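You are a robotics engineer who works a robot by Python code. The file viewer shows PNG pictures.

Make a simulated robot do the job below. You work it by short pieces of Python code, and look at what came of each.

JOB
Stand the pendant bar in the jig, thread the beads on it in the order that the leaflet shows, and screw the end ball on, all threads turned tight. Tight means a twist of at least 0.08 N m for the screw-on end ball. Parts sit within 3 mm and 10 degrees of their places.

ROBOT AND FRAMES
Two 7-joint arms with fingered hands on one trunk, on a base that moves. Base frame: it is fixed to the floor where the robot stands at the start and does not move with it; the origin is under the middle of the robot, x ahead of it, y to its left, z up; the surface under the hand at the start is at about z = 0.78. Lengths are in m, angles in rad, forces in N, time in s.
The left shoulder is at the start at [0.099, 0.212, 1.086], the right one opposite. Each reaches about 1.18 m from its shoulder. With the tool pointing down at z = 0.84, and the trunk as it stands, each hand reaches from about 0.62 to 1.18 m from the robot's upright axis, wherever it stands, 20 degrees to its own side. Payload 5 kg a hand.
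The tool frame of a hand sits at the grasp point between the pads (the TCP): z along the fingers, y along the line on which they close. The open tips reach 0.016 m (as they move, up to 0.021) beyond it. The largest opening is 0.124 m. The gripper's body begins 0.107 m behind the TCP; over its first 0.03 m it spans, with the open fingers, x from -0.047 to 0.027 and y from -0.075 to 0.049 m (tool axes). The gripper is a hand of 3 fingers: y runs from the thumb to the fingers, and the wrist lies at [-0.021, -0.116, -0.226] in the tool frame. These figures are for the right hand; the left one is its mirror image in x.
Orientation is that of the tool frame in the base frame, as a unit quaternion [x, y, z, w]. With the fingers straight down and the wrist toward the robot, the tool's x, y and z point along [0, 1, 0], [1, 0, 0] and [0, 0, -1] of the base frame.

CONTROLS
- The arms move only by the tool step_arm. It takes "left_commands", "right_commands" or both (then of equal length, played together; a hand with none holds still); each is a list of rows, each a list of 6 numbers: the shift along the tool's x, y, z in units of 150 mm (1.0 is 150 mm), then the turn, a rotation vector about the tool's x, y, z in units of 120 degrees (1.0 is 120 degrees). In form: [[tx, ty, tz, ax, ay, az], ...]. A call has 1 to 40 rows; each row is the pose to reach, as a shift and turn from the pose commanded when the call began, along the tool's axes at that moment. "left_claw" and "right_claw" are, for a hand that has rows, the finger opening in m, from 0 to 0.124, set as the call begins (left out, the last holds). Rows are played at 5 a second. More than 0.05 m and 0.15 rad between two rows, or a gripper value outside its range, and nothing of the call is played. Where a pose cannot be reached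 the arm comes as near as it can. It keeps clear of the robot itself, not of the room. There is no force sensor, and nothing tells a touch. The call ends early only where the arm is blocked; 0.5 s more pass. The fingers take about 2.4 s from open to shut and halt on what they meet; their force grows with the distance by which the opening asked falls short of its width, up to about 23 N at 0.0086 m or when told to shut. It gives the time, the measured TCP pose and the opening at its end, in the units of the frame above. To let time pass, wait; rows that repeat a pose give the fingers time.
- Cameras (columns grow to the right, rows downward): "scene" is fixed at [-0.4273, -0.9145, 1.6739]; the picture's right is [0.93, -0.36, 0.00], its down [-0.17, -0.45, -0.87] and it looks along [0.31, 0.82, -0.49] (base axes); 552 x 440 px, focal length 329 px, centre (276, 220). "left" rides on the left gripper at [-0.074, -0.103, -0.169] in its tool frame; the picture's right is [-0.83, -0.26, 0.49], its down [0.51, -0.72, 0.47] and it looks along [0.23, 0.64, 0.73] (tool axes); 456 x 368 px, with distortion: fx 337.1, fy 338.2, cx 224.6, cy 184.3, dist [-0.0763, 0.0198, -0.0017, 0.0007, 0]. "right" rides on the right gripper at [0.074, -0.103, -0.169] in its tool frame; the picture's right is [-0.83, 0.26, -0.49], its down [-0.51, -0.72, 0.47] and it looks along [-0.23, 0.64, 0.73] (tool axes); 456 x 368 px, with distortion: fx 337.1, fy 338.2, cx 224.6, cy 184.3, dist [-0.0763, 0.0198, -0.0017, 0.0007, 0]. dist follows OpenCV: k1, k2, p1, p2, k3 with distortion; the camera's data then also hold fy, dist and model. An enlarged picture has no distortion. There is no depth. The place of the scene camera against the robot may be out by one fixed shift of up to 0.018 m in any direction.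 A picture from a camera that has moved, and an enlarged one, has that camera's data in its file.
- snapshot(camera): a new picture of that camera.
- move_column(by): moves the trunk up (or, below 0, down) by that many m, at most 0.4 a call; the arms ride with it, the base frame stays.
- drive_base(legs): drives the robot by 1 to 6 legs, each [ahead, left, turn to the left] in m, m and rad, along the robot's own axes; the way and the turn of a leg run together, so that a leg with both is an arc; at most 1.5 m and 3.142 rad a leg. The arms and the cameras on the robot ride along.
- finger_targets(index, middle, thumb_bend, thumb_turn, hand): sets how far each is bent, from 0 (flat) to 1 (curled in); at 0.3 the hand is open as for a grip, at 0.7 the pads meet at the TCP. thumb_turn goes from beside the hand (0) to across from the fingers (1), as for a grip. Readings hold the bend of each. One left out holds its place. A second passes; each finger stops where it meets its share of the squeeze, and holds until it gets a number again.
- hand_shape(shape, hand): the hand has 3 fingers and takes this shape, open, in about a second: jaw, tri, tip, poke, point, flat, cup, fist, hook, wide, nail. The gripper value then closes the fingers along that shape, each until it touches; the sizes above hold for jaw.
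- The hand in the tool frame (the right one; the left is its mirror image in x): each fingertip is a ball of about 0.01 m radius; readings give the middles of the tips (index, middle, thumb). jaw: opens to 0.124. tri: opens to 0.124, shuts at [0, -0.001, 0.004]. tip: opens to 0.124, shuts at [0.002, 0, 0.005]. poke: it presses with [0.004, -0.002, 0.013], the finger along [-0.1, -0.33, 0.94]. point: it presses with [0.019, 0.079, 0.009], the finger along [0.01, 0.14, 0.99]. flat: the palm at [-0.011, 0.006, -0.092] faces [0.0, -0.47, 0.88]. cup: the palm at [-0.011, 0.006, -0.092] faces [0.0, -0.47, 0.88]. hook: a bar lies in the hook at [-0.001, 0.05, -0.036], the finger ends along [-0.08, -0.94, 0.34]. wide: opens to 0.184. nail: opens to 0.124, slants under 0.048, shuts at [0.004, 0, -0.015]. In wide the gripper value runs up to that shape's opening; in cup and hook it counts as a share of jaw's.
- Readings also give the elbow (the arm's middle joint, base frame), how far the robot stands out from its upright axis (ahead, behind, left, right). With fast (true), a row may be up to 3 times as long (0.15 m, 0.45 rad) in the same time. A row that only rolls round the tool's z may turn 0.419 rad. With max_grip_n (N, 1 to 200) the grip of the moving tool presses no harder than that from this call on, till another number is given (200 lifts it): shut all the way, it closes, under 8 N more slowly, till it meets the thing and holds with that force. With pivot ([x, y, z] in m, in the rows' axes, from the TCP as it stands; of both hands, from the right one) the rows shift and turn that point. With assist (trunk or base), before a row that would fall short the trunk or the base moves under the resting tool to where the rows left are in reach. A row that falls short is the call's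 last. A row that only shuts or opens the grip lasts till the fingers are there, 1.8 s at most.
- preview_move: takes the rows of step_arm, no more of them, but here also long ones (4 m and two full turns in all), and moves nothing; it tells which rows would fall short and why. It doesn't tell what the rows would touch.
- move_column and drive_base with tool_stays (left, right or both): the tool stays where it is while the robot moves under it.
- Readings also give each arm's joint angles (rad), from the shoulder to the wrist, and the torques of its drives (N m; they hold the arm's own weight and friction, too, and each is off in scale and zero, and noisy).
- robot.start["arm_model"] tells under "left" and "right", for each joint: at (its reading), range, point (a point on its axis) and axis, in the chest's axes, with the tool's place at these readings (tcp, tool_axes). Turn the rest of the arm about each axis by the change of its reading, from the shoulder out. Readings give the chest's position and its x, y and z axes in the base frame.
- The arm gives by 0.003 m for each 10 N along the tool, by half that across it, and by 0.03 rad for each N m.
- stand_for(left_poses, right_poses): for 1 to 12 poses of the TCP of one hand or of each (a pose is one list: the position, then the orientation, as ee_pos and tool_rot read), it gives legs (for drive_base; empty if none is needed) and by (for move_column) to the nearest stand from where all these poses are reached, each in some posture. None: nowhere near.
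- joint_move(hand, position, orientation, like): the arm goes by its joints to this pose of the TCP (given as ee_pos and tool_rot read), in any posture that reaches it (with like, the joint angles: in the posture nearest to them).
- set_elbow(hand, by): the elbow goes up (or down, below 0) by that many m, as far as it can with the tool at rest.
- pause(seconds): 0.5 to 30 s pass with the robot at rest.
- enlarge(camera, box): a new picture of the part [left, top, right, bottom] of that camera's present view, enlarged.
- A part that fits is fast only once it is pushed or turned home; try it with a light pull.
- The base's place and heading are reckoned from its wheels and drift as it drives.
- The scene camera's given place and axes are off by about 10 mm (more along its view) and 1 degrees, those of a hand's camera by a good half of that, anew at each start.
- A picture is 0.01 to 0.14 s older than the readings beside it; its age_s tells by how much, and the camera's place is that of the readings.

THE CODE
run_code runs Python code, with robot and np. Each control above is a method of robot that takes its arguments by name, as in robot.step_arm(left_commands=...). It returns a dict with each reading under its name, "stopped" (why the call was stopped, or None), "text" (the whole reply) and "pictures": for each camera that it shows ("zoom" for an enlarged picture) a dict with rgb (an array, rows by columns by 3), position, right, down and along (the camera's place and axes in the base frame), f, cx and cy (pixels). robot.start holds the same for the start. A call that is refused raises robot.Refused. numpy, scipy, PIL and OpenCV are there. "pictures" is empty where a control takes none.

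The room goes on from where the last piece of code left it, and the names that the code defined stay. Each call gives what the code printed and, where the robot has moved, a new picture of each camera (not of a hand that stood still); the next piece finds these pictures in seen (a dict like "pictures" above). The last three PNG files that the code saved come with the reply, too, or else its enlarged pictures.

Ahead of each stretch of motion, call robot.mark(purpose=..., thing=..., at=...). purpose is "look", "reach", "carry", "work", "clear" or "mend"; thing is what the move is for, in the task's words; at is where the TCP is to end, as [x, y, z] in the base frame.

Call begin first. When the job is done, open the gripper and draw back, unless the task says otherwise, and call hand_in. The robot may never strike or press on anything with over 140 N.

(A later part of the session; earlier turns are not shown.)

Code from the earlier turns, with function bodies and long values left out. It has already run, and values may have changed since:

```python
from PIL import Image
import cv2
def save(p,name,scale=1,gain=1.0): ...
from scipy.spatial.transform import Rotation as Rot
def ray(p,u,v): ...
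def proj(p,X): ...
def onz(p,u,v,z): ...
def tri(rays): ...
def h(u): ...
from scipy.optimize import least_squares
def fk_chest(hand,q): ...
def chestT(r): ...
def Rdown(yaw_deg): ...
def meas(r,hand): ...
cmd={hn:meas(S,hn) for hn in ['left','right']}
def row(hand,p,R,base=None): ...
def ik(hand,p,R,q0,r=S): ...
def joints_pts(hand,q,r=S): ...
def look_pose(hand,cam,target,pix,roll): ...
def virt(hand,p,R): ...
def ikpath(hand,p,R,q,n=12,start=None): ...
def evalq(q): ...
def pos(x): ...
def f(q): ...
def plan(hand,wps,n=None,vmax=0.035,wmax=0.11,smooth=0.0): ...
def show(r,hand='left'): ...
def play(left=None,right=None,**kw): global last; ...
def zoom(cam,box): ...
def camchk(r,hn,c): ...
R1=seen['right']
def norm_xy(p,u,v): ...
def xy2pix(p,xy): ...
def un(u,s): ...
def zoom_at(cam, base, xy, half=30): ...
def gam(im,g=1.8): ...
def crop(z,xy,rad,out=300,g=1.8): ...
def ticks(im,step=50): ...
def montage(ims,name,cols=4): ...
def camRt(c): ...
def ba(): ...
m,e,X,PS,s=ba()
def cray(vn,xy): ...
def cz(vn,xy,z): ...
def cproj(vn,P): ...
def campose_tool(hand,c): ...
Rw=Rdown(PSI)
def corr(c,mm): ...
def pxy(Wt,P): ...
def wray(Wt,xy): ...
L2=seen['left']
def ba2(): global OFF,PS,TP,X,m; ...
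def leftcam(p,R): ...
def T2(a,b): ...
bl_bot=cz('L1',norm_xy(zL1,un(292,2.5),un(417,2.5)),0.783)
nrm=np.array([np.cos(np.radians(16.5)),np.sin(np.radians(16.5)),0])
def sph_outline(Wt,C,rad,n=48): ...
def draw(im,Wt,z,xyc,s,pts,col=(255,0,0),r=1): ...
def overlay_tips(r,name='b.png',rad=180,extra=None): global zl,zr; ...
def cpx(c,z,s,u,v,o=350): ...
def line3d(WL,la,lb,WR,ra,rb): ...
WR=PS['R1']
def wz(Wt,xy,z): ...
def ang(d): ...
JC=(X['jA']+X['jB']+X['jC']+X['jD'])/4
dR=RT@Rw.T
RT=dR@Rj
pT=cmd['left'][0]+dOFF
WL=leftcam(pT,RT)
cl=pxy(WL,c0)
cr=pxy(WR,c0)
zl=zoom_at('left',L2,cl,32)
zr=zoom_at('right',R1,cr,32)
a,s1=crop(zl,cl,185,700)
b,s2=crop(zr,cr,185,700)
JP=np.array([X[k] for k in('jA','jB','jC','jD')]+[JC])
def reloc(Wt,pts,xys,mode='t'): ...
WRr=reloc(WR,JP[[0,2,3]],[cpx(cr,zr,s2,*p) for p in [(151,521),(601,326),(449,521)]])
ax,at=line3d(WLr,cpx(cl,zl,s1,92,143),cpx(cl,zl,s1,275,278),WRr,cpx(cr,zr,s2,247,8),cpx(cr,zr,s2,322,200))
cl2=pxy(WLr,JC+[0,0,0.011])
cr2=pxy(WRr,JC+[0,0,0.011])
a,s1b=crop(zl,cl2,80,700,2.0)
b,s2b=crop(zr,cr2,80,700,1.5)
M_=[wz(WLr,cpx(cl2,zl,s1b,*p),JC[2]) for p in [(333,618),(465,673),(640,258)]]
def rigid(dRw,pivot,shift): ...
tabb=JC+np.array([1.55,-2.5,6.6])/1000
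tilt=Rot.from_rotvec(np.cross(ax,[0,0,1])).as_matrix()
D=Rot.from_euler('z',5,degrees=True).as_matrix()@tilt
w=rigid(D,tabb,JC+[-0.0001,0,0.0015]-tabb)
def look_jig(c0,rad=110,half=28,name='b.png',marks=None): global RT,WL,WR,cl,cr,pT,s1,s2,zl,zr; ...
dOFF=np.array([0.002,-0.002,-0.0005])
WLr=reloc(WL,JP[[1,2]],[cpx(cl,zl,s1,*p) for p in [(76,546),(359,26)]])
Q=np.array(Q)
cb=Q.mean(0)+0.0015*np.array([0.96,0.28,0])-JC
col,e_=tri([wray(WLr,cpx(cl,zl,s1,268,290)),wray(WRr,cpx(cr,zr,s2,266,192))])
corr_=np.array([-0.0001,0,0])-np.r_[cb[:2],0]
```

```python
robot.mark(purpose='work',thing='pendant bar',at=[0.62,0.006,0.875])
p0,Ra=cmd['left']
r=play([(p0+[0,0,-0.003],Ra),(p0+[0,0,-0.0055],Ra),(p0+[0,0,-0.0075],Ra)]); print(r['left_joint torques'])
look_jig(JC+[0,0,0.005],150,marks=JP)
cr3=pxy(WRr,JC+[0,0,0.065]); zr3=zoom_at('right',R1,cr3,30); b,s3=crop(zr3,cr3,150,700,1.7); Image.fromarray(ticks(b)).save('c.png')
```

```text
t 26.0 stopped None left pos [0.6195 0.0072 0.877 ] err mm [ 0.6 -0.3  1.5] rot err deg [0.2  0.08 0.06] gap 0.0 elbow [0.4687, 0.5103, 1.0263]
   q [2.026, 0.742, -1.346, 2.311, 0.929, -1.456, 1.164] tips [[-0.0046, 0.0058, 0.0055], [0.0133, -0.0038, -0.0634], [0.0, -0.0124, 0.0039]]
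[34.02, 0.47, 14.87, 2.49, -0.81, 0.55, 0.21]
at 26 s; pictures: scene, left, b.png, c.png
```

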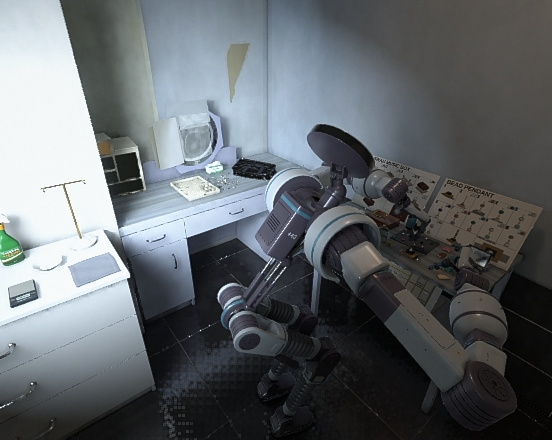

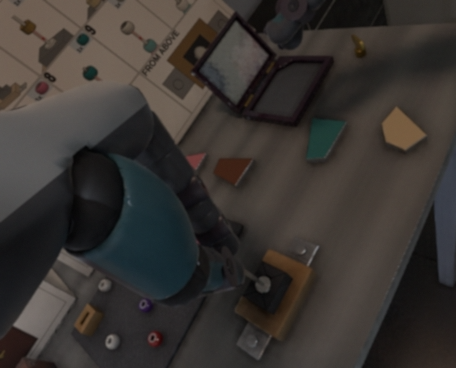

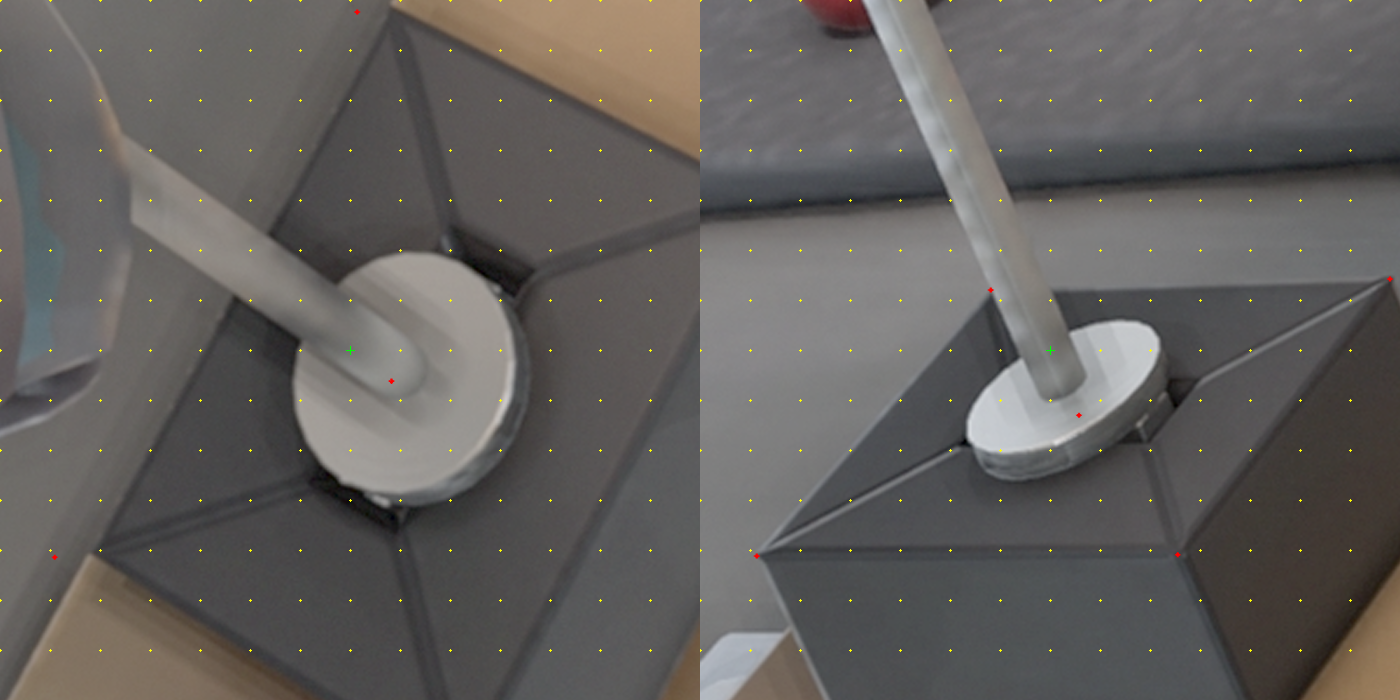

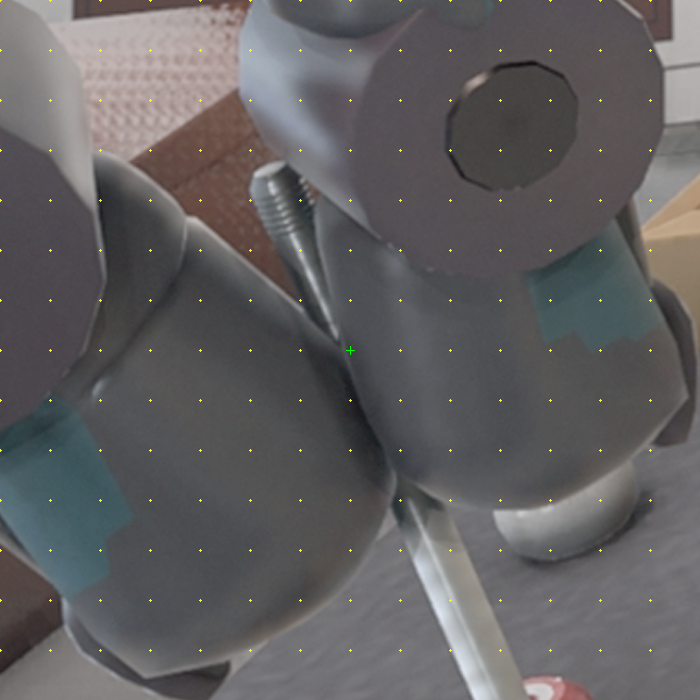

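```python
robot.mark(purpose='clear',thing='pendant bar',at=[0.62,0.006,0.875])
r=robot.hand_shape(shape='nail',hand='left'); show(r); print(r['left_bend']); r4=r
look_jig(JC+[0,0,0.002],150,marks=JP)
WLr=None
zl_j,cl_j,s1_j,WL_j=zl,cl,s1,WL
look_jig(JC+[0,0,0.074],100,name='c.png',marks=np.array([JC+[0,0,0.077]]))
```

```text
t 26.9 stopped None left pos [0.6205 0.0072 0.8755] err mm [ 1.6 -0.3 -0. ] rot err deg [0.23 0.24 0.06] gap 0.113 elbow [0.4687, 0.5103, 1.0263]
   q [2.025, 0.742, -1.346, 2.311, 0.927, -1.456, 1.164] tips [[-0.0005, 0.0649, 0.005], [0.0133, -0.0052, -0.0573], [-0.0022, -0.066, 0.0037]]
[0.33, 0.93, 0.33, 0.98]
at 27 s; pictures: scene, left, b.png, c.png
```

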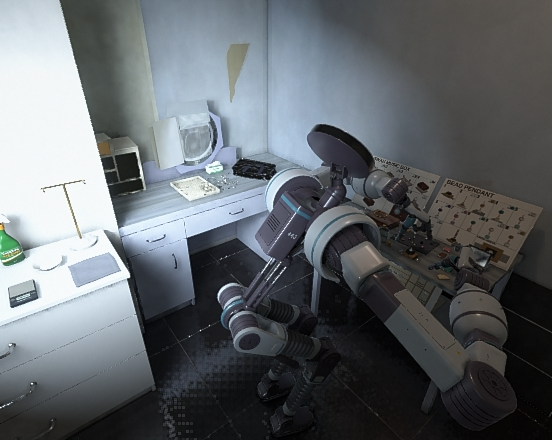

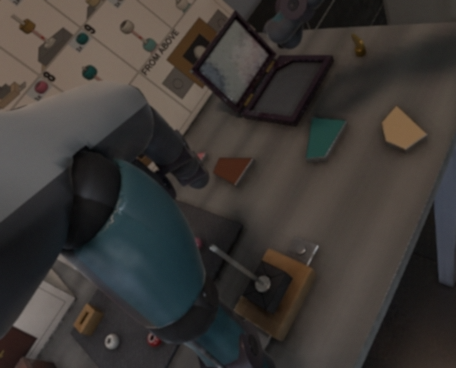

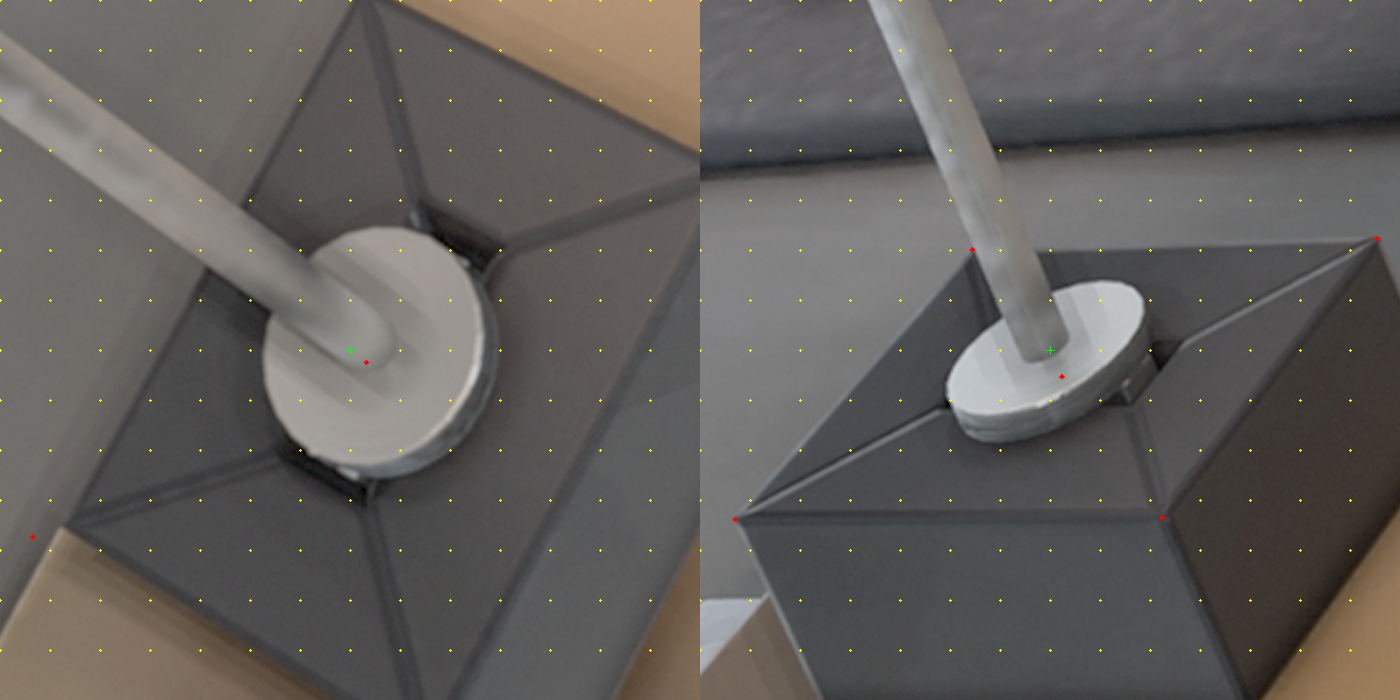

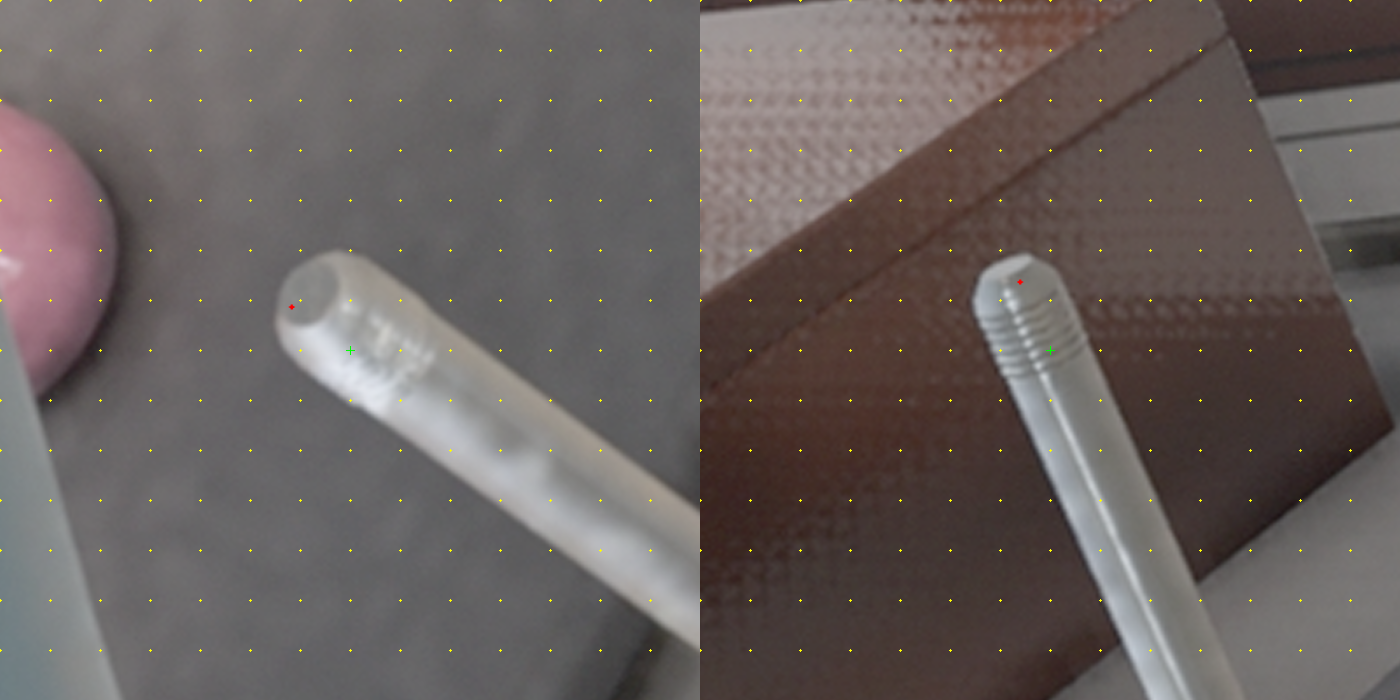

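```python
zl_t,cl_t,s1_t,zr_t,cr_t,s2_t=zl,cl,s1,zr,cr,s2
MOUTH=[wz(WRr,cpx(pxy(WRr,JC+[0,0,0.002]),zr_t,s1_j,*p),JC[2]) for p in [(0,0)]]
WLr=reloc(WL_j,[JP[1],JP[2],JC+[0,0,0.002]],[cpx(cl_j,zl_j,s1_j,*p) for p in [(76,527),(362,-8),(372,348)]])
TOP,e_=tri([wray(WLr,cpx(cl_t,zl_t,s1_t,313,294)),wray(WRr,cpx(cr_t,zr_t,s2_t,314,264))]); print(TOP,(TOP-JC)*1000,e_)
print('rod top in tool',RT.T@(TOP-pT-(WLr[1]-WL_j[1])))
robot.mark(purpose='reach',thing='gold spacer bead (step 3)',at=[0.694,0.055,0.79])
G=X['gold_f']; p0=cmd['left'][0]
dOFF=np.array([0.002,-0.001,-0.001])
tg=np.array([G[0],G[1],0.83])-Rw@np.array([-0.003,0,0])-dOFF
r=play(plan('left',[(p0+[0.006,0.004,0.035],Rdown(-21)),((p0+tg)/2+[0.012,0.008,0.045],Rdown(-23)),(tg,Rw)],n=11),left_claw=0.024); print(r['left_bend'])
look_jig(np.array([G[0],G[1],0.815]),185,half=36)
```

```text
reloc [-1.98  0.09  4.99] [ 0.19 -0.03 -0.01] res [-4.9  0.1 -0.7  3.   5.4 -2.9]
[0.6181 0.0051 0.8891] [ 0.8001  0.6525 77.7736] [np.float64(0.0005075373901279512), np.float64(0.0005075373901280908)]
rod top in tool [-0.0009 -0.0003 -0.0091]
t 29.9 stopped None left pos [0.6951 0.0574 0.8295] err mm [ 1.6 -1.3 -1.5] rot err deg [0.19 0.12 0.09] gap 0.0243 elbow [0.4404, 0.539, 1.0087]
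   q [1.965, 0.82, -1.367, 2.133, 0.956, -1.264, 0.906] tips [[-0.0055, 0.0201, -0.0154], [0.0134, -0.0043, -0.0576], [-0.0032, -0.0243, -0.0171]]
[0.72, 0.93, 0.5, 1.0]
at 30 s; pictures: scene, left, b.png
```

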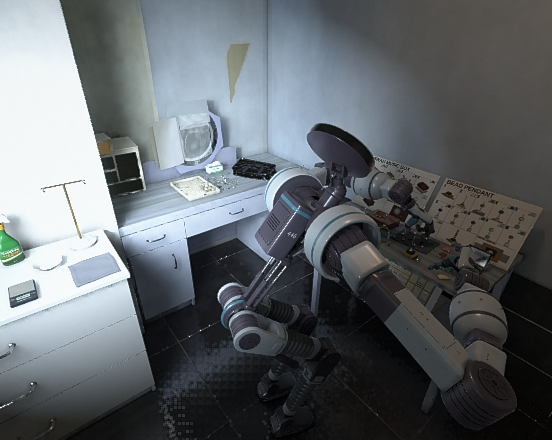

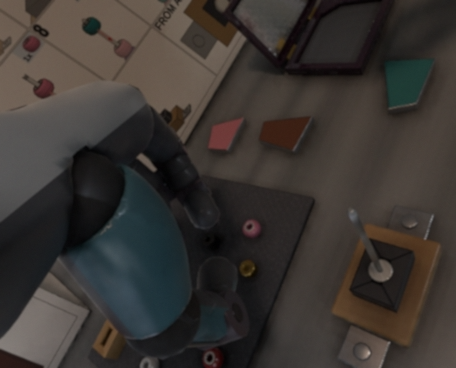

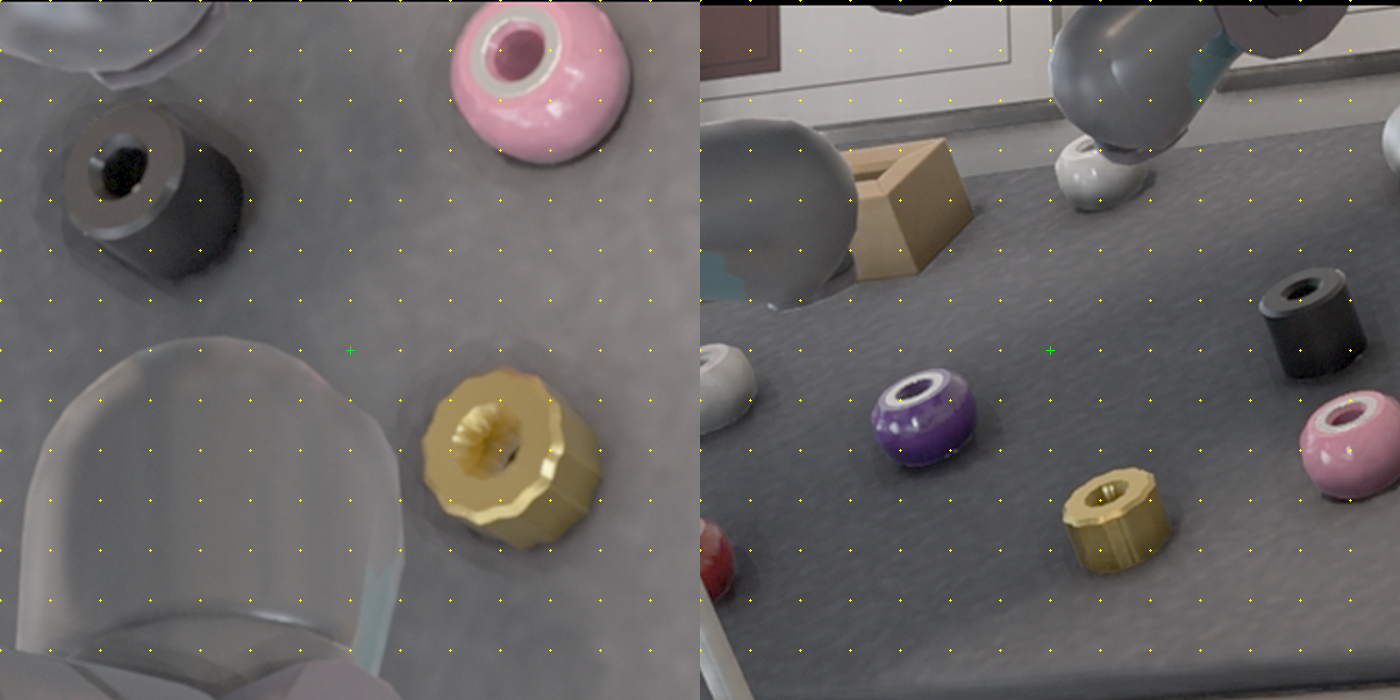

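```python
r5=last
c0=pT+RT@np.array([-0.004,0,-0.03]); cr=pxy(WRr,c0); zr=zoom_at('right',R1,cr,60)
b,s2=crop(zr,cr,220,1100,1.7)
# grid in the tool's y-z plane at x=-0.004
for yy in np.arange(-0.09,0.091,0.01):
    for zz_ in np.arange(-0.08,0.011,0.01):
        draw(b,WRr,zr,cr,s2,pT+RT@np.array([-0.004,yy,zz_]),(255,0,0) if abs(yy)<1e-6 or abs(zz_)<1e-6 else (255,255,0),2)
for i,colr,rd in ((0,(255,0,0),0.0093),(2,(0,128,255),0.011)):
    draw(b,WRr,zr,cr,s2,sph_outline(WRr,pT+RT@np.array(r5['left_fingertips'][i]),rd),colr)
Image.fromarray(b).save('a.png')
c0=pT+RT@np.array([-0.004,0,-0.012]); cl=pxy(WL,c0); zl=zoom_at('left',L2,cl,55)
a,s1=crop(zl,cl,185,900,1.9)
for i,colr,rd in ((0,(255,0,0),0.0093),(2,(0,128,255),0.011)):
    draw(a,WL,zl,cl,s1,sph_outline(WL,pT+RT@np.array(r5['left_fingertips'][i]),rd),colr)
draw(a,WL,zl,cl,s1,np.array([X[k] for k in ('gold_f','pink','black')]),(0,255,0),3)
Image.fromarray(a).save('b.png')
```

```text
at 30 s; pictures: a.png, b.png
```

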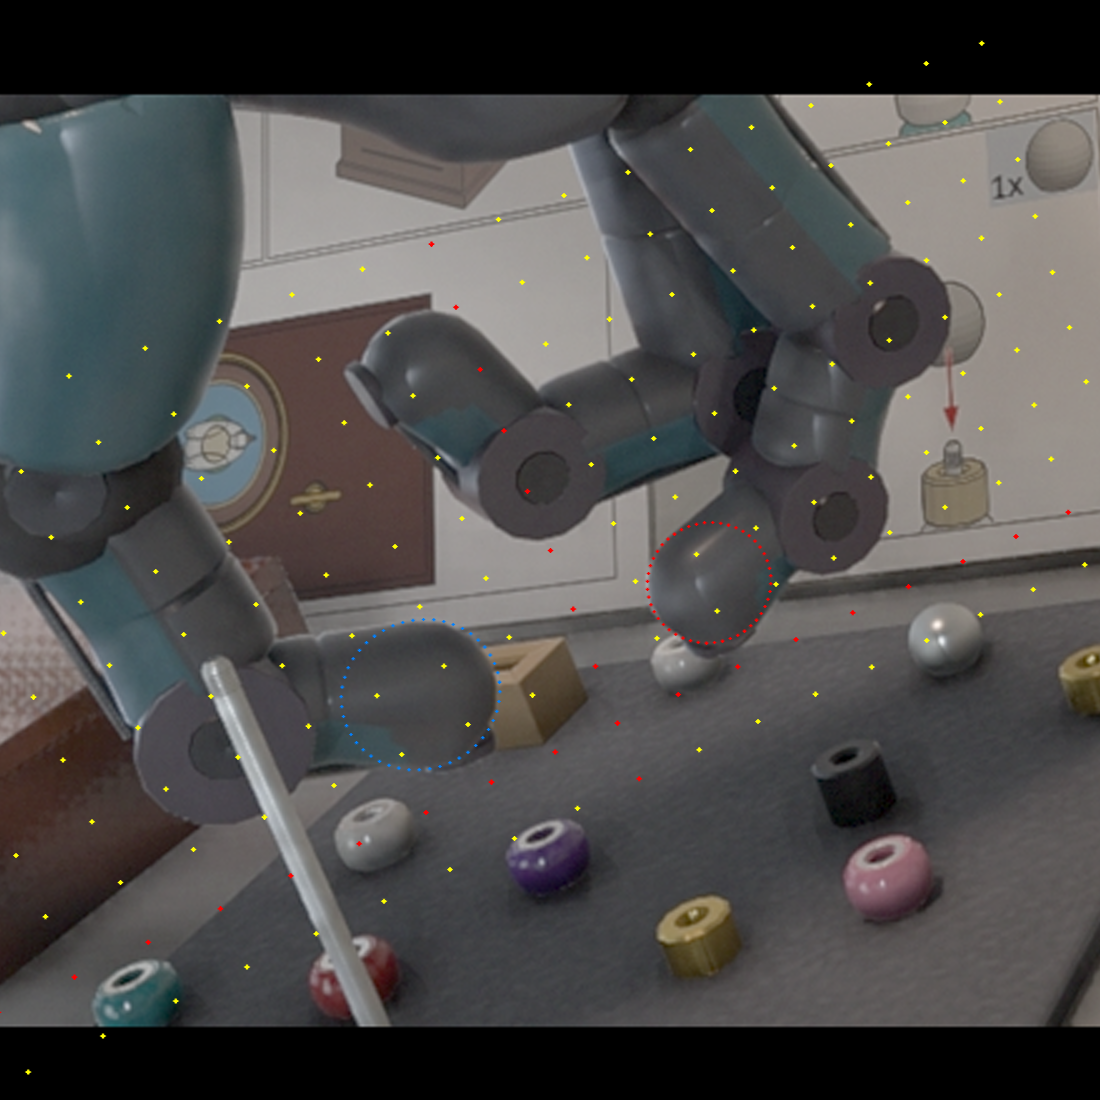

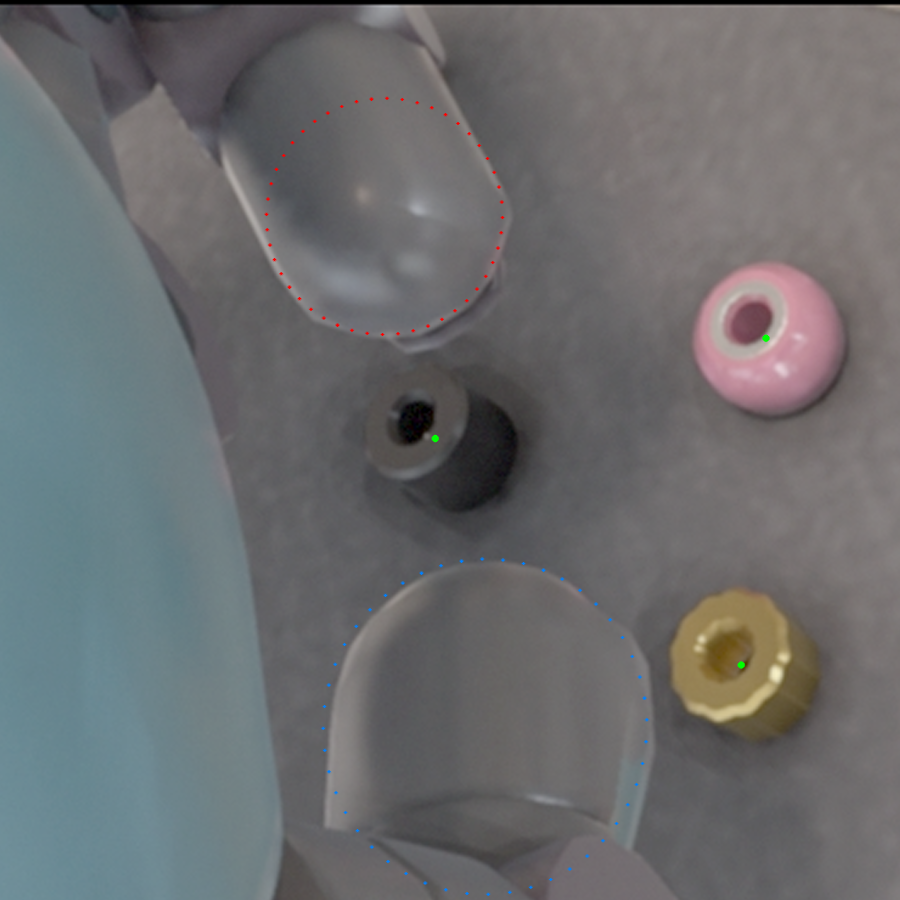

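```python
MAT=0.786
DIM={k:(0.007,0.009) for k in ['teal_l','white_l','white_b','purple','teal_r','red','pink']}
DIM.update(gold_f=(0.006,0.007),gold_r=(0.006,0.007),black=(0.006,0.011),ball=(0.006,0.0115))
def obst_pts(k):
    r_,h_=DIM[k]; c=X[k]; out=[]
    prof=[(r_,h_),(r_,h_/2),(0,h_)] if k in('gold_f','gold_r','black') else [(r_,h_/2),(r_*0.9,h_*0.8),(r_*0.7,h_*(1 if k!='ball' else .86)),(0,h_)]
    for rr_,hh in prof:
        for t in np.linspace(0,2*np.pi,16,endpoint=False): out.append([c[0]+rr_*np.cos(t),c[1]+rr_*np.sin(t),MAT+hh])
    return np.array(out)
def boxpts(corners,ztop):
    out=[]
    for i in range(len(corners)):
        a,b=np.array(corners[i]),np.array(corners[(i+1)%len(corners)])
        for t in np.linspace(0,1,25):
            for z in np.linspace(0.785,ztop,5): out.append([*(a+(b-a)*t),z])
    return np.array(out)
u_=nrm[:2]; v_=np.array([-u_[1],u_[0]])
FIX={'block':boxpts([X['collar'][:2]+a*0.009*u_+b*0.013*v_ for a,b in[(1,1),(1,-1),(-1,-1),(-1,1)]],0.801),
     'box':boxpts([[0.753,0.243],[0.660,0.222],[0.63,0.35],[0.72,0.37]],0.821),
     'dome':np.array([[0.594+rr_*np.cos(t),0.168+rr_*np.sin(t),z] for t in np.linspace(0,6.28,30) for rr_,z in[(0.03,0.79),(0.03,0.81),(0.03,0.825),(0.02,0.845),(0.005,0.862)]]),
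     'jig':np.r_[boxpts([JC[:2]+a*0.02*u_+b*0.032*v_ for a,b in[(1,1),(1,-1),(-1,-1),(-1,1)]],0.80),[[JC[0],JC[1],z] for z in np.linspace(0.8,0.89,20)]],
     'leaflet':np.array([[*(bl_bot[:2]+v_*s_+u_*hh*0.554),0.783+hh] for s_ in np.linspace(-0.25,0.15,100) for hh in np.linspace(0,0.2,50)])}
def segd(P,a,b):
    t=np.clip((P-a)@(b-a)/((b-a)@(b-a)),0,1); return np.linalg.norm(P-a-np.outer(t,b-a),axis=1)
def clearance(k,psi,present,gap):
    R=Rdown(psi); g=gap/2; c=np.array([X[k][0],X[k][1],MAT])
    # relative to the point on the mat under the pinch centre (z negative = up)
    caps=[((0,-g-.011,-.012),(0,-g-.040,-.022),.011),((-.004,-g-.04,-.022),(.004,-g-.04,-.022),.0135),((0,-g-.04,-.022),(0,-g-.052,-.065),.014),((0,-g-.052,-.065),(0,-.05,-.11),.02),
          ((0,g+.0093,-.0105),(0,g+.031,-.021),.0093),((-.004,g+.031,-.021),(.004,g+.031,-.021),.0105),((0,g+.031,-.021),(0,g+.05,-.048),.012),((0.0,g+.05,-.048),(0.02,.04,-.1),.013),((.02,.045,-.048),(.02,.005,-.04),.012)]
    best=(9,'')
    for n,P in [(n,obst_pts(n)) for n in present if n!=k]+list(FIX.items()):
        Pt=(P-c)@R
        d=min((segd(Pt,np.array(a),np.array(b))-rd).min() for a,b,rd in caps)
        best=min(best,(d,n))
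    return best
ORDER=['gold_f','teal_l','white_l','purple','pink','teal_r','white_b','gold_r','ball']
present=list(DIM)
for k in ORDER:
    print(k,[(psi,round(clearance(k,psi,present,DIM[k][0]*2+0.008)[0]*1000),clearance(k,psi,present,DIM[k][0]*2+0.008)[1][:5]) for psi in (-100,-85,-70,-55,-40,-25,-15,-10,0,15,30)])
    present.remove(k)
```

```text
gold_f [(-100, -1, 'purpl'), (-85, 2, 'purpl'), (-70, -1, 'pink'), (-55, -5, 'pink'), (-40, -4, 'pink'), (-25, 0, 'pink'), (-15, 1, 'black'), (-10, 0, 'black'), (0, -2, 'black'), (15, -2, 'black'), (30, 2, 'black')]
teal_l [(-100, -2, 'box'), (-85, 1, 'box'), (-70, 0, 'red'), (-55, -3, 'dome'), (-40, -12, 'dome'), (-25, -13, 'dome'), (-15, -20, 'dome'), (-10, -17, 'dome'), (0, -14, 'dome'), (15, -11, 'dome'), (30, -6, 'dome')]
white_l [(-100, 2, 'purpl'), (-85, 0, 'purpl'), (-70, 4, 'purpl'), (-55, 8, 'box'), (-40, 15, 'block'), (-25, 5, 'block'), (-15, -1, 'block'), (-10, -3, 'block'), (0, -6, 'block'), (15, -6, 'block'), (30, -6, 'block')]
purple [(-100, 10, 'block'), (-85, 9, 'black'), (-70, 3, 'black'), (-55, 2, 'black'), (-40, 3, 'red'), (-25, -3, 'red'), (-15, -5, 'red'), (-10, -5, 'red'), (0, -4, 'red'), (15, 2, 'red'), (30, 8, 'red')]
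pink [(-100, 0, 'black'), (-85, 8, 'black'), (-70, 14, 'black'), (-55, 19, 'black'), (-40, 19, 'black'), (-25, 17, 'gold_'), (-15, 13, 'gold_'), (-10, 11, 'gold_'), (0, 9, 'gold_'), (15, 7, 'black'), (30, 0, 'black')]
teal_r [(-100, 11, 'leafl'), (-85, 3, 'ball'), (-70, -3, 'ball'), (-55, -3, 'ball'), (-40, 2, 'ball'), (-25, 2, 'gold_'), (-15, -2, 'gold_'), (-10, -3, 'gold_'), (0, -5, 'gold_'), (15, -6, 'leafl'), (30, -5, 'gold_')]
white_b [(-100, 3, 'block'), (-85, -3, 'block'), (-70, -9, 'block'), (-55, -9, 'block'), (-40, -10, 'block'), (-25, -8, 'block'), (-15, -2, 'block'), (-10, 0, 'block'), (0, 0, 'leafl'), (15, -2, 'leafl'), (30, -1, 'leafl')]
gold_r [(-100, -3, 'ball'), (-85, 0, 'ball'), (-70, 7, 'ball'), (-55, 3, 'black'), (-40, -2, 'black'), (-25, -4, 'black'), (-15, -2, 'black'), (-10, 0, 'black'), (0, 5, 'black'), (15, 16, 'black'), (30, 19, 'ball')]
ball [(-100, 19, 'leafl'), (-85, 23, 'block'), (-70, 22, 'block'), (-55, 24, 'block'), (-40, 19, 'leafl'), (-25, 15, 'leafl'), (-15, 10, 'leafl'), (-10, 8, 'leafl'), (0, 2, 'black'), (15, -3, 'black'), (30, -3, 'black')]
at 30 s; pictures: none, as the robot has not moved
```

```python
print([(p,round(clearance('gold_f',p,list(DIM),0.02)[0]*1000,1)) for p in (-22,-20,-18,-16)])
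PIN=np.array([-0.0043,-0.0012,0])
def pick_pose(k,psi,z):
    R=Rdown(psi); return np.array([X[k][0],X[k][1],z])-R@PIN-dOFF,R
w=pick_pose('gold_f',-19,0.783)
r=play(plan('left',[(w[0]+[0,0,0.02],w[1]),w],n=6),left_claw=0.020); print(r['left_joint torques'])
look_jig(X['gold_f']+[0,0,0.004],140)
```

```text
[(-22, np.float64(1.1)), (-20, np.float64(1.8)), (-18, np.float64(2.1)), (-16, np.float64(1.3))]
t 31.4 stopped None left pos [0.6972 0.0592 0.7835] err mm [ 2.5 -0.4 -0.5] rot err deg [0.05 0.32 0.04] gap 0.02 elbow [0.4435, 0.5337, 0.9876]
   q [1.904, 0.806, -1.405, 2.128, 0.831, -1.278, 1.033] tips [[-0.0052, 0.0203, -0.0143], [0.0134, -0.004, -0.0576], [-0.003, -0.0202, -0.0155]]
[37.17, 2.52, 17.13, 4.69, -1.07, 0.92, 0.19]
at 31 s; pictures: scene, left, b.png
```

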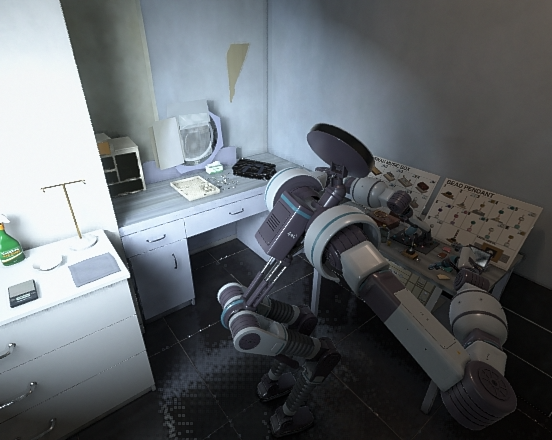

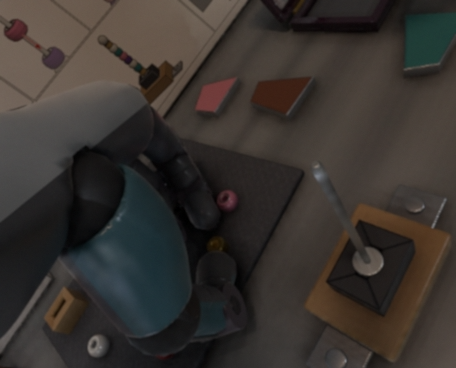

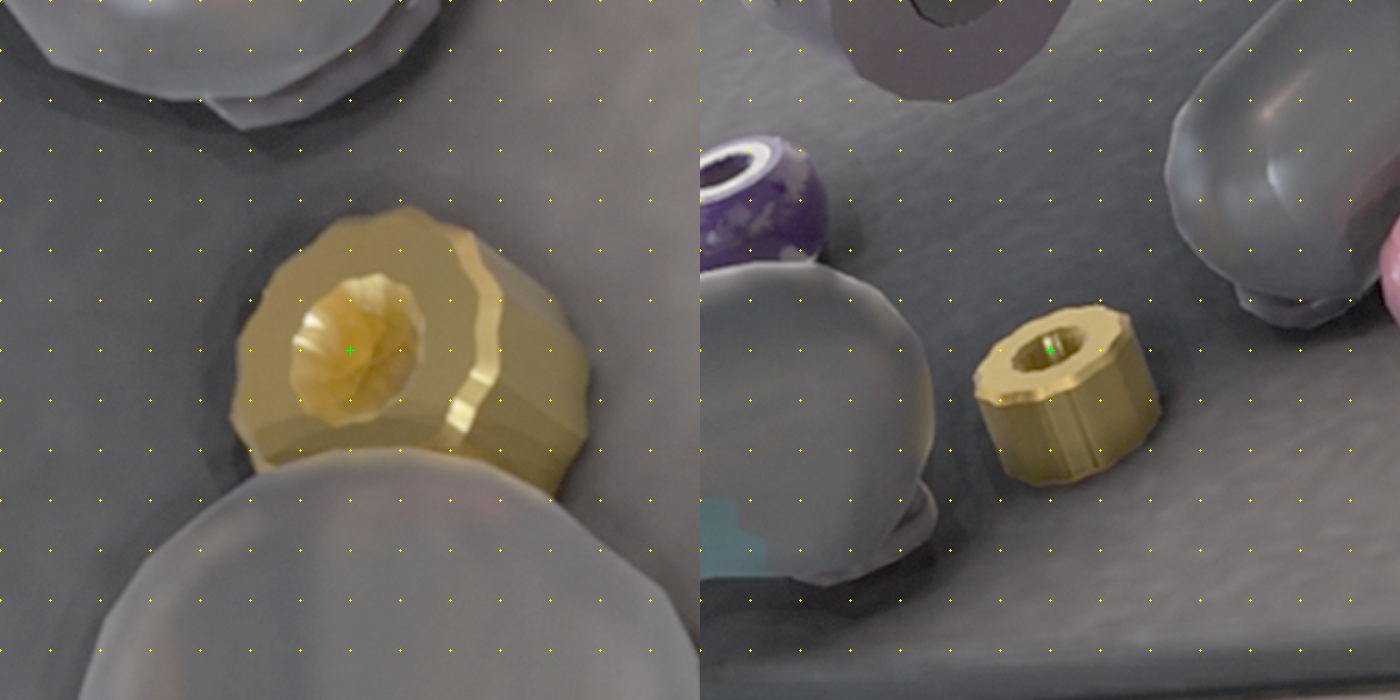

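```python
def on_tool_x(Wt,xy,x):
    o,d=wray(Wt,xy); n=RT[:,0]; t=(x-n@(o-pT))/(n@d); return o+d*t
for nm,p,x in [('index nail low',(600,327),-0.009),('index nail front',(545,305),-0.003),('thumb nail front',(232,520),-0.003),('thumb nail low',(130,585),-0.007),('bead top',(350,350),-0.0043),('thumb front',(232,400),-0.003),('index front',(468,180),-0.005)]:
    P=on_tool_x(WRr,cpx(cr,zr,s2,*p),x); print(nm,round(P[2],4),RT.T@(P-pT))
P,e_=tri([wray(WL,cpx(cl,zl,s1,358,348)),wray(WRr,cpx(cr,zr,s2,350,350))]); print(P,RT.T@(P-pT),e_)
```

```text
index nail low 0.7876 [-0.009   0.0151 -0.0046]
index nail front 0.7884 [-0.003   0.0136 -0.0054]
thumb nail front 0.786 [-0.003  -0.0131 -0.003 ]
thumb nail low 0.7877 [-0.007  -0.022  -0.0047]
bead top 0.7939 [-0.0043 -0.0012 -0.0109]
thumb front 0.7945 [-0.003  -0.01   -0.0115]
index front 0.8016 [-0.005   0.011  -0.0186]
[0.6939 0.0546 0.7941] [-0.0047 -0.0014 -0.0111] [np.float64(4.066496318910068e-05), np.float64(4.066496318912461e-05)]
at 31 s; pictures: none, as the robot has not moved
```

```python
p0,Ra=cmd['left']; w=(p0+[0,0,-0.0017]+Ra@np.array([-0.0003,-0.0012,0]),Ra)
r=play([w])
r=play([w],left_claw=0.0,max_grip_n=5); print(r['left_bend'])
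look_jig(X['gold_f']+[0,0,0.004],140)
```

```text
t 31.9 stopped None left pos [0.6945 0.06   0.7805] err mm [ 1.   0.3 -1.8] rot err deg [0.05 0.32 0.04] gap 0.0201 elbow [0.4399, 0.5332, 0.9876]
   q [1.902, 0.808, -1.405, 2.131, 0.827, -1.278, 1.035] tips [[-0.0052, 0.0203, -0.0143], [0.0134, -0.004, -0.0576], [-0.003, -0.0202, -0.0155]]
t 33.4 stopped None left pos [0.6947 0.0601 0.7829] err mm [1.2 0.4 0.6] rot err deg [0.05 0.32 0.04] gap 0.0052 elbow [0.4399, 0.5332, 0.9876]
   q [1.902, 0.808, -1.405, 2.131, 0.827, -1.278, 1.033] tips [[-0.0059, 0.0119, -0.0139], [0.013, -0.0037, -0.0629], [-0.0031, -0.0133, -0.0171]]
[0.74, 0.96, 0.5, 1.0]
at 33 s; pictures: scene, left, b.png
```

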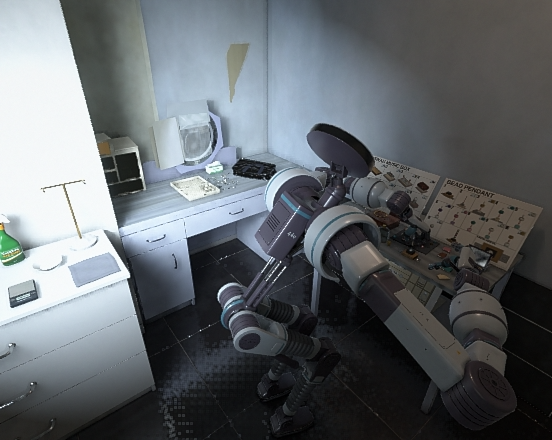

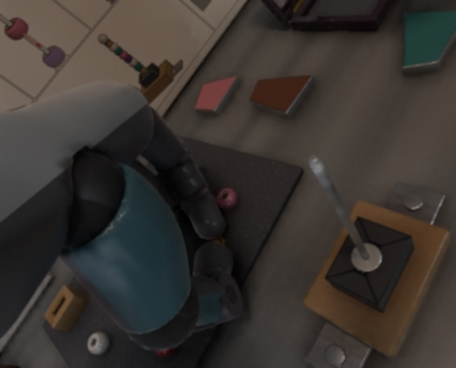

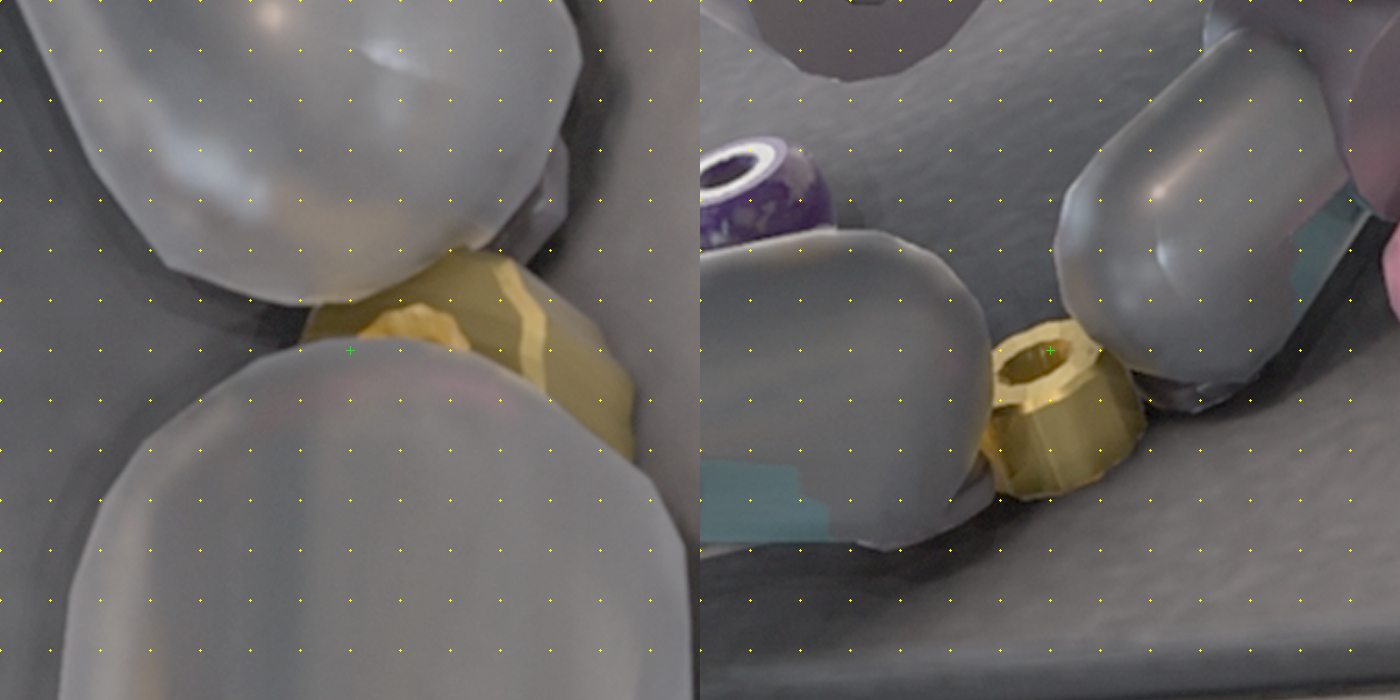

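```python
robot.mark(purpose='carry',thing='gold spacer bead (step 3)',at=[0.62,0.008,0.885])
p0,Ra=cmd['left']
r=play([(p0+[0,0,d],Ra) for d in (0.005,0.012,0.02,0.028)]); print(r['left_bend'])
look_jig(X['gold_f']+[0,0,0.032],140)
```

```text
t 34.6 stopped None left pos [0.6953 0.0593 0.8097] err mm [ 1.8 -0.4 -0.6] rot err deg [0.05 0.32 0.04] gap 0.0044 elbow [0.4437, 0.5311, 0.9989]
   q [1.93, 0.806, -1.375, 2.14, 0.874, -1.311, 1.023] tips [[-0.0059, 0.0109, -0.0146], [0.0133, -0.0032, -0.0692], [-0.0023, -0.0138, -0.0157]]
[0.75, 0.99, 0.5, 1.0]
at 35 s; pictures: scene, left, b.png
```

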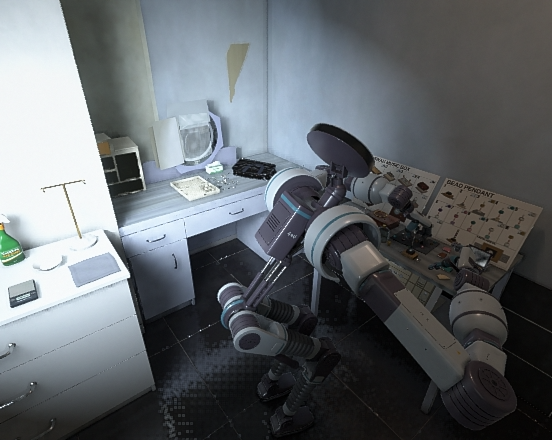

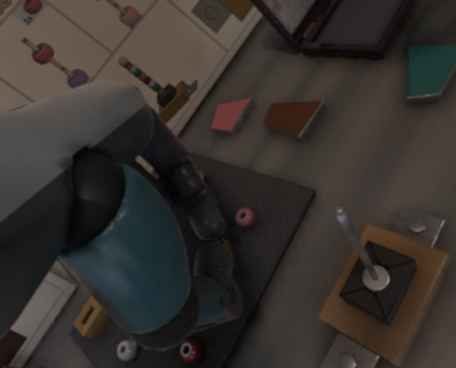

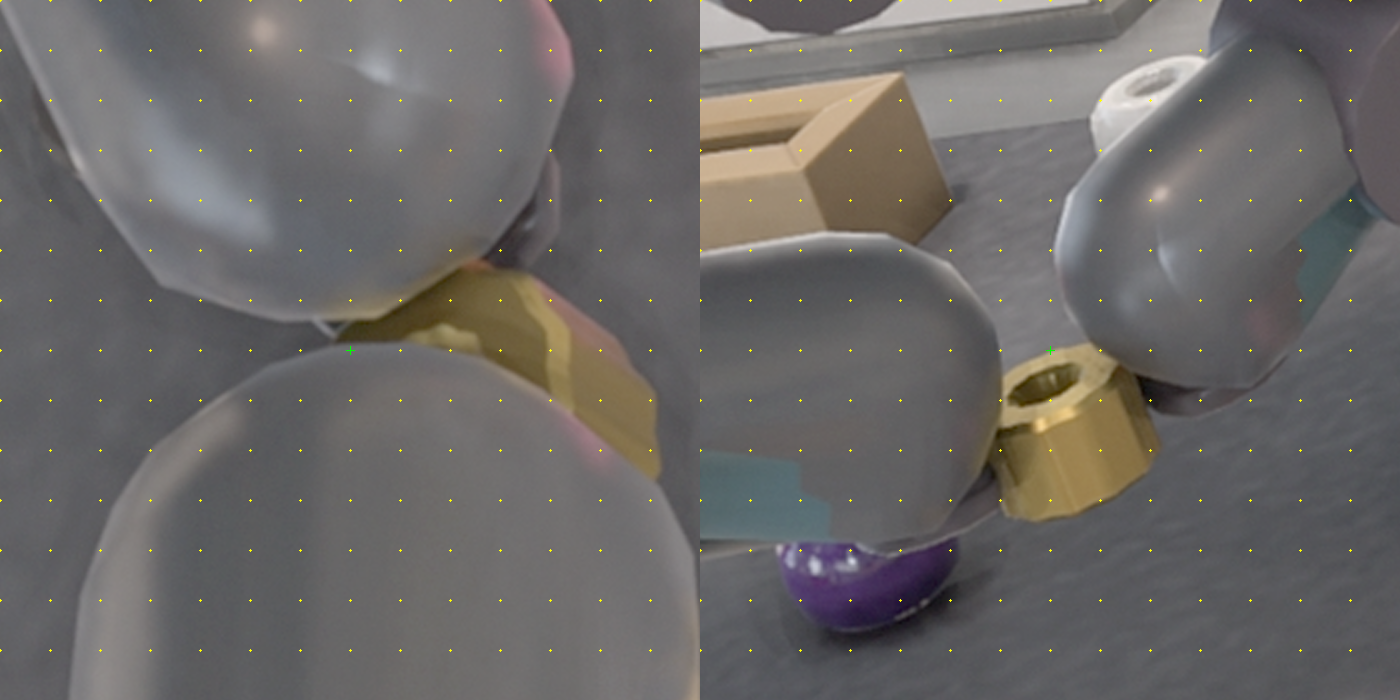

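```python
def circ(C,ax,r_,hh,n=90):
    a=np.cross(ax,[1,0,0.]); a/=np.linalg.norm(a); b=np.cross(ax,a); t=np.linspace(0,2*np.pi,n,endpoint=False)
    return C+ax*hh+r_*(np.outer(np.cos(t),a)+np.outer(np.sin(t),b))
def pxs(Wt,P):
    c=(P-Wt[1])@Wt[0]; return c[:,:2]/c[:,2:]
def pdist(q,poly):
    a=poly; b=np.roll(poly,-1,0); d=b-a; t=np.clip(((q-a)*d).sum(1)/np.maximum((d*d).sum(1),1e-18),0,1); e=q-a-d*t[:,None]; i=np.argmin((e*e).sum(1))
    return np.linalg.norm(e[i])*np.sign(d[i,0]*e[i,1]-d[i,1]*e[i,0])
def axis_of(x): 
    a=np.array([x[3],x[4],1.]); return a/np.linalg.norm(a)
def profile(kind):
    if kind=='gold': return [(0.0055,0.004),(0.0059,0.0035),(0.0059,-0.0035),(0.0055,-0.004)]
    if kind=='bead': return [(BR-BP+BP*np.cos(a),BP*np.sin(a)) for a in np.linspace(-np.arcsin(BH/2/BP),np.arcsin(BH/2/BP),11)]
BR,BH,BP=0.007,0.009,0.0056
def silh(Wt,C,ax,kind):
    P=np.concatenate([circ(C,ax,r_,hh,72) for r_,hh in profile(kind)]); q=pxs(Wt,P)
    i=cv2.convexHull((q*1000).astype(np.float32),returnPoints=False).ravel(); return q[i],P[i]
def fitpose(obs,C0,kind,tilt_sig=0.15,prior=None):
    # obs: (Wt, what, [xy...]); what = 'sil' or (radius,height)
    def f(x):
        C=C0+x[:3]/1000; ax=axis_of(x); out=[]
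        for Wt,what,qs in obs:
            poly=silh(Wt,C,ax,kind)[0] if what=='sil' else pxs(Wt,circ(C,ax,*what))
            D=np.linalg.norm(C-Wt[1]); out+=[pdist(q,poly)*D/0.0001 for q in qs]
        return np.r_[out,x[3:]/tilt_sig,x[:3]/5]
    s=least_squares(f,np.zeros(5),diff_step=None,x_scale=[1,1,1,.1,.1],loss='soft_l1')
    cov=np.linalg.inv(s.jac.T@s.jac)
    print('fit rms %.2f mm'%(np.sqrt(np.mean(s.fun[:-5]**2))*0.1),'sd',np.sqrt(np.diag(cov)).round(2))
    return C0+s.x[:3]/1000,axis_of(s.x)
Lp=lambda pts:[cpx(cl,zl,s1,u,v) for u,v in pts]
Rp=lambda pts:[cpx(cr,zr,s2,u-700,v) for u,v in pts]
def showfit(C,ax,kind,rings,WLx=None,WRx=None,name='c.png',extra=None):
    rad=350/s1
    a,_=crop(zl,cl,rad,700,1.9); b,_=crop(zr,cr,rad,700,1.7)
    for im,Wt,z,c,s in ((a,WLx or WL,zl,cl,s1),(b,WRx or WRr,zr,cr,s2)):
        draw(im,Wt,z,c,s,silh(Wt,C,ax,kind)[1],(255,0,0))
        for rg in rings: draw(im,Wt,z,c,s,circ(C,ax,*rg,36),(0,255,0))
        if extra is not None: draw(im,Wt,z,c,s,extra,(0,255,255),2)
    montage([a,b],name,2)
GH=(0.0027,0.004); GT=(0.0055,0.004)
obs=[(WL,GT,Lp([(515,280),(548,335),(552,385)])),(WL,GH,Lp([(445,325),(480,345)])),(WL,'sil',Lp([(575,305),(625,355),(657,405),(660,465)])),
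     (WRr,GH,Rp([(1013,397),(1030,374),(1063,364),(1077,372),(1060,395),(1030,406)])),(WRr,GT,Rp([(1040,418),(1080,407),(1113,375),(1070,346),(1025,360)])),(WRr,'sil',Rp([(1030,520),(1070,517),(1115,497),(1150,468),(1160,445),(1148,412)]))]
C,ax=fitpose(obs,X['gold_f']+[0,0,0.026],'gold')
print(RT.T@(C-pT),RT.T@ax,np.degrees(np.arccos(ax[2]))); showfit(C,ax,'gold',[GH,GT])
```

```text
fit rms 0.22 mm sd [0.11 0.09 0.06 0.02 0.01]
[-0.0056 -0.0018 -0.0071] [-0.0178 -0.0116 -0.9998] 1.0940699787876655
at 35 s; pictures: c.png
```

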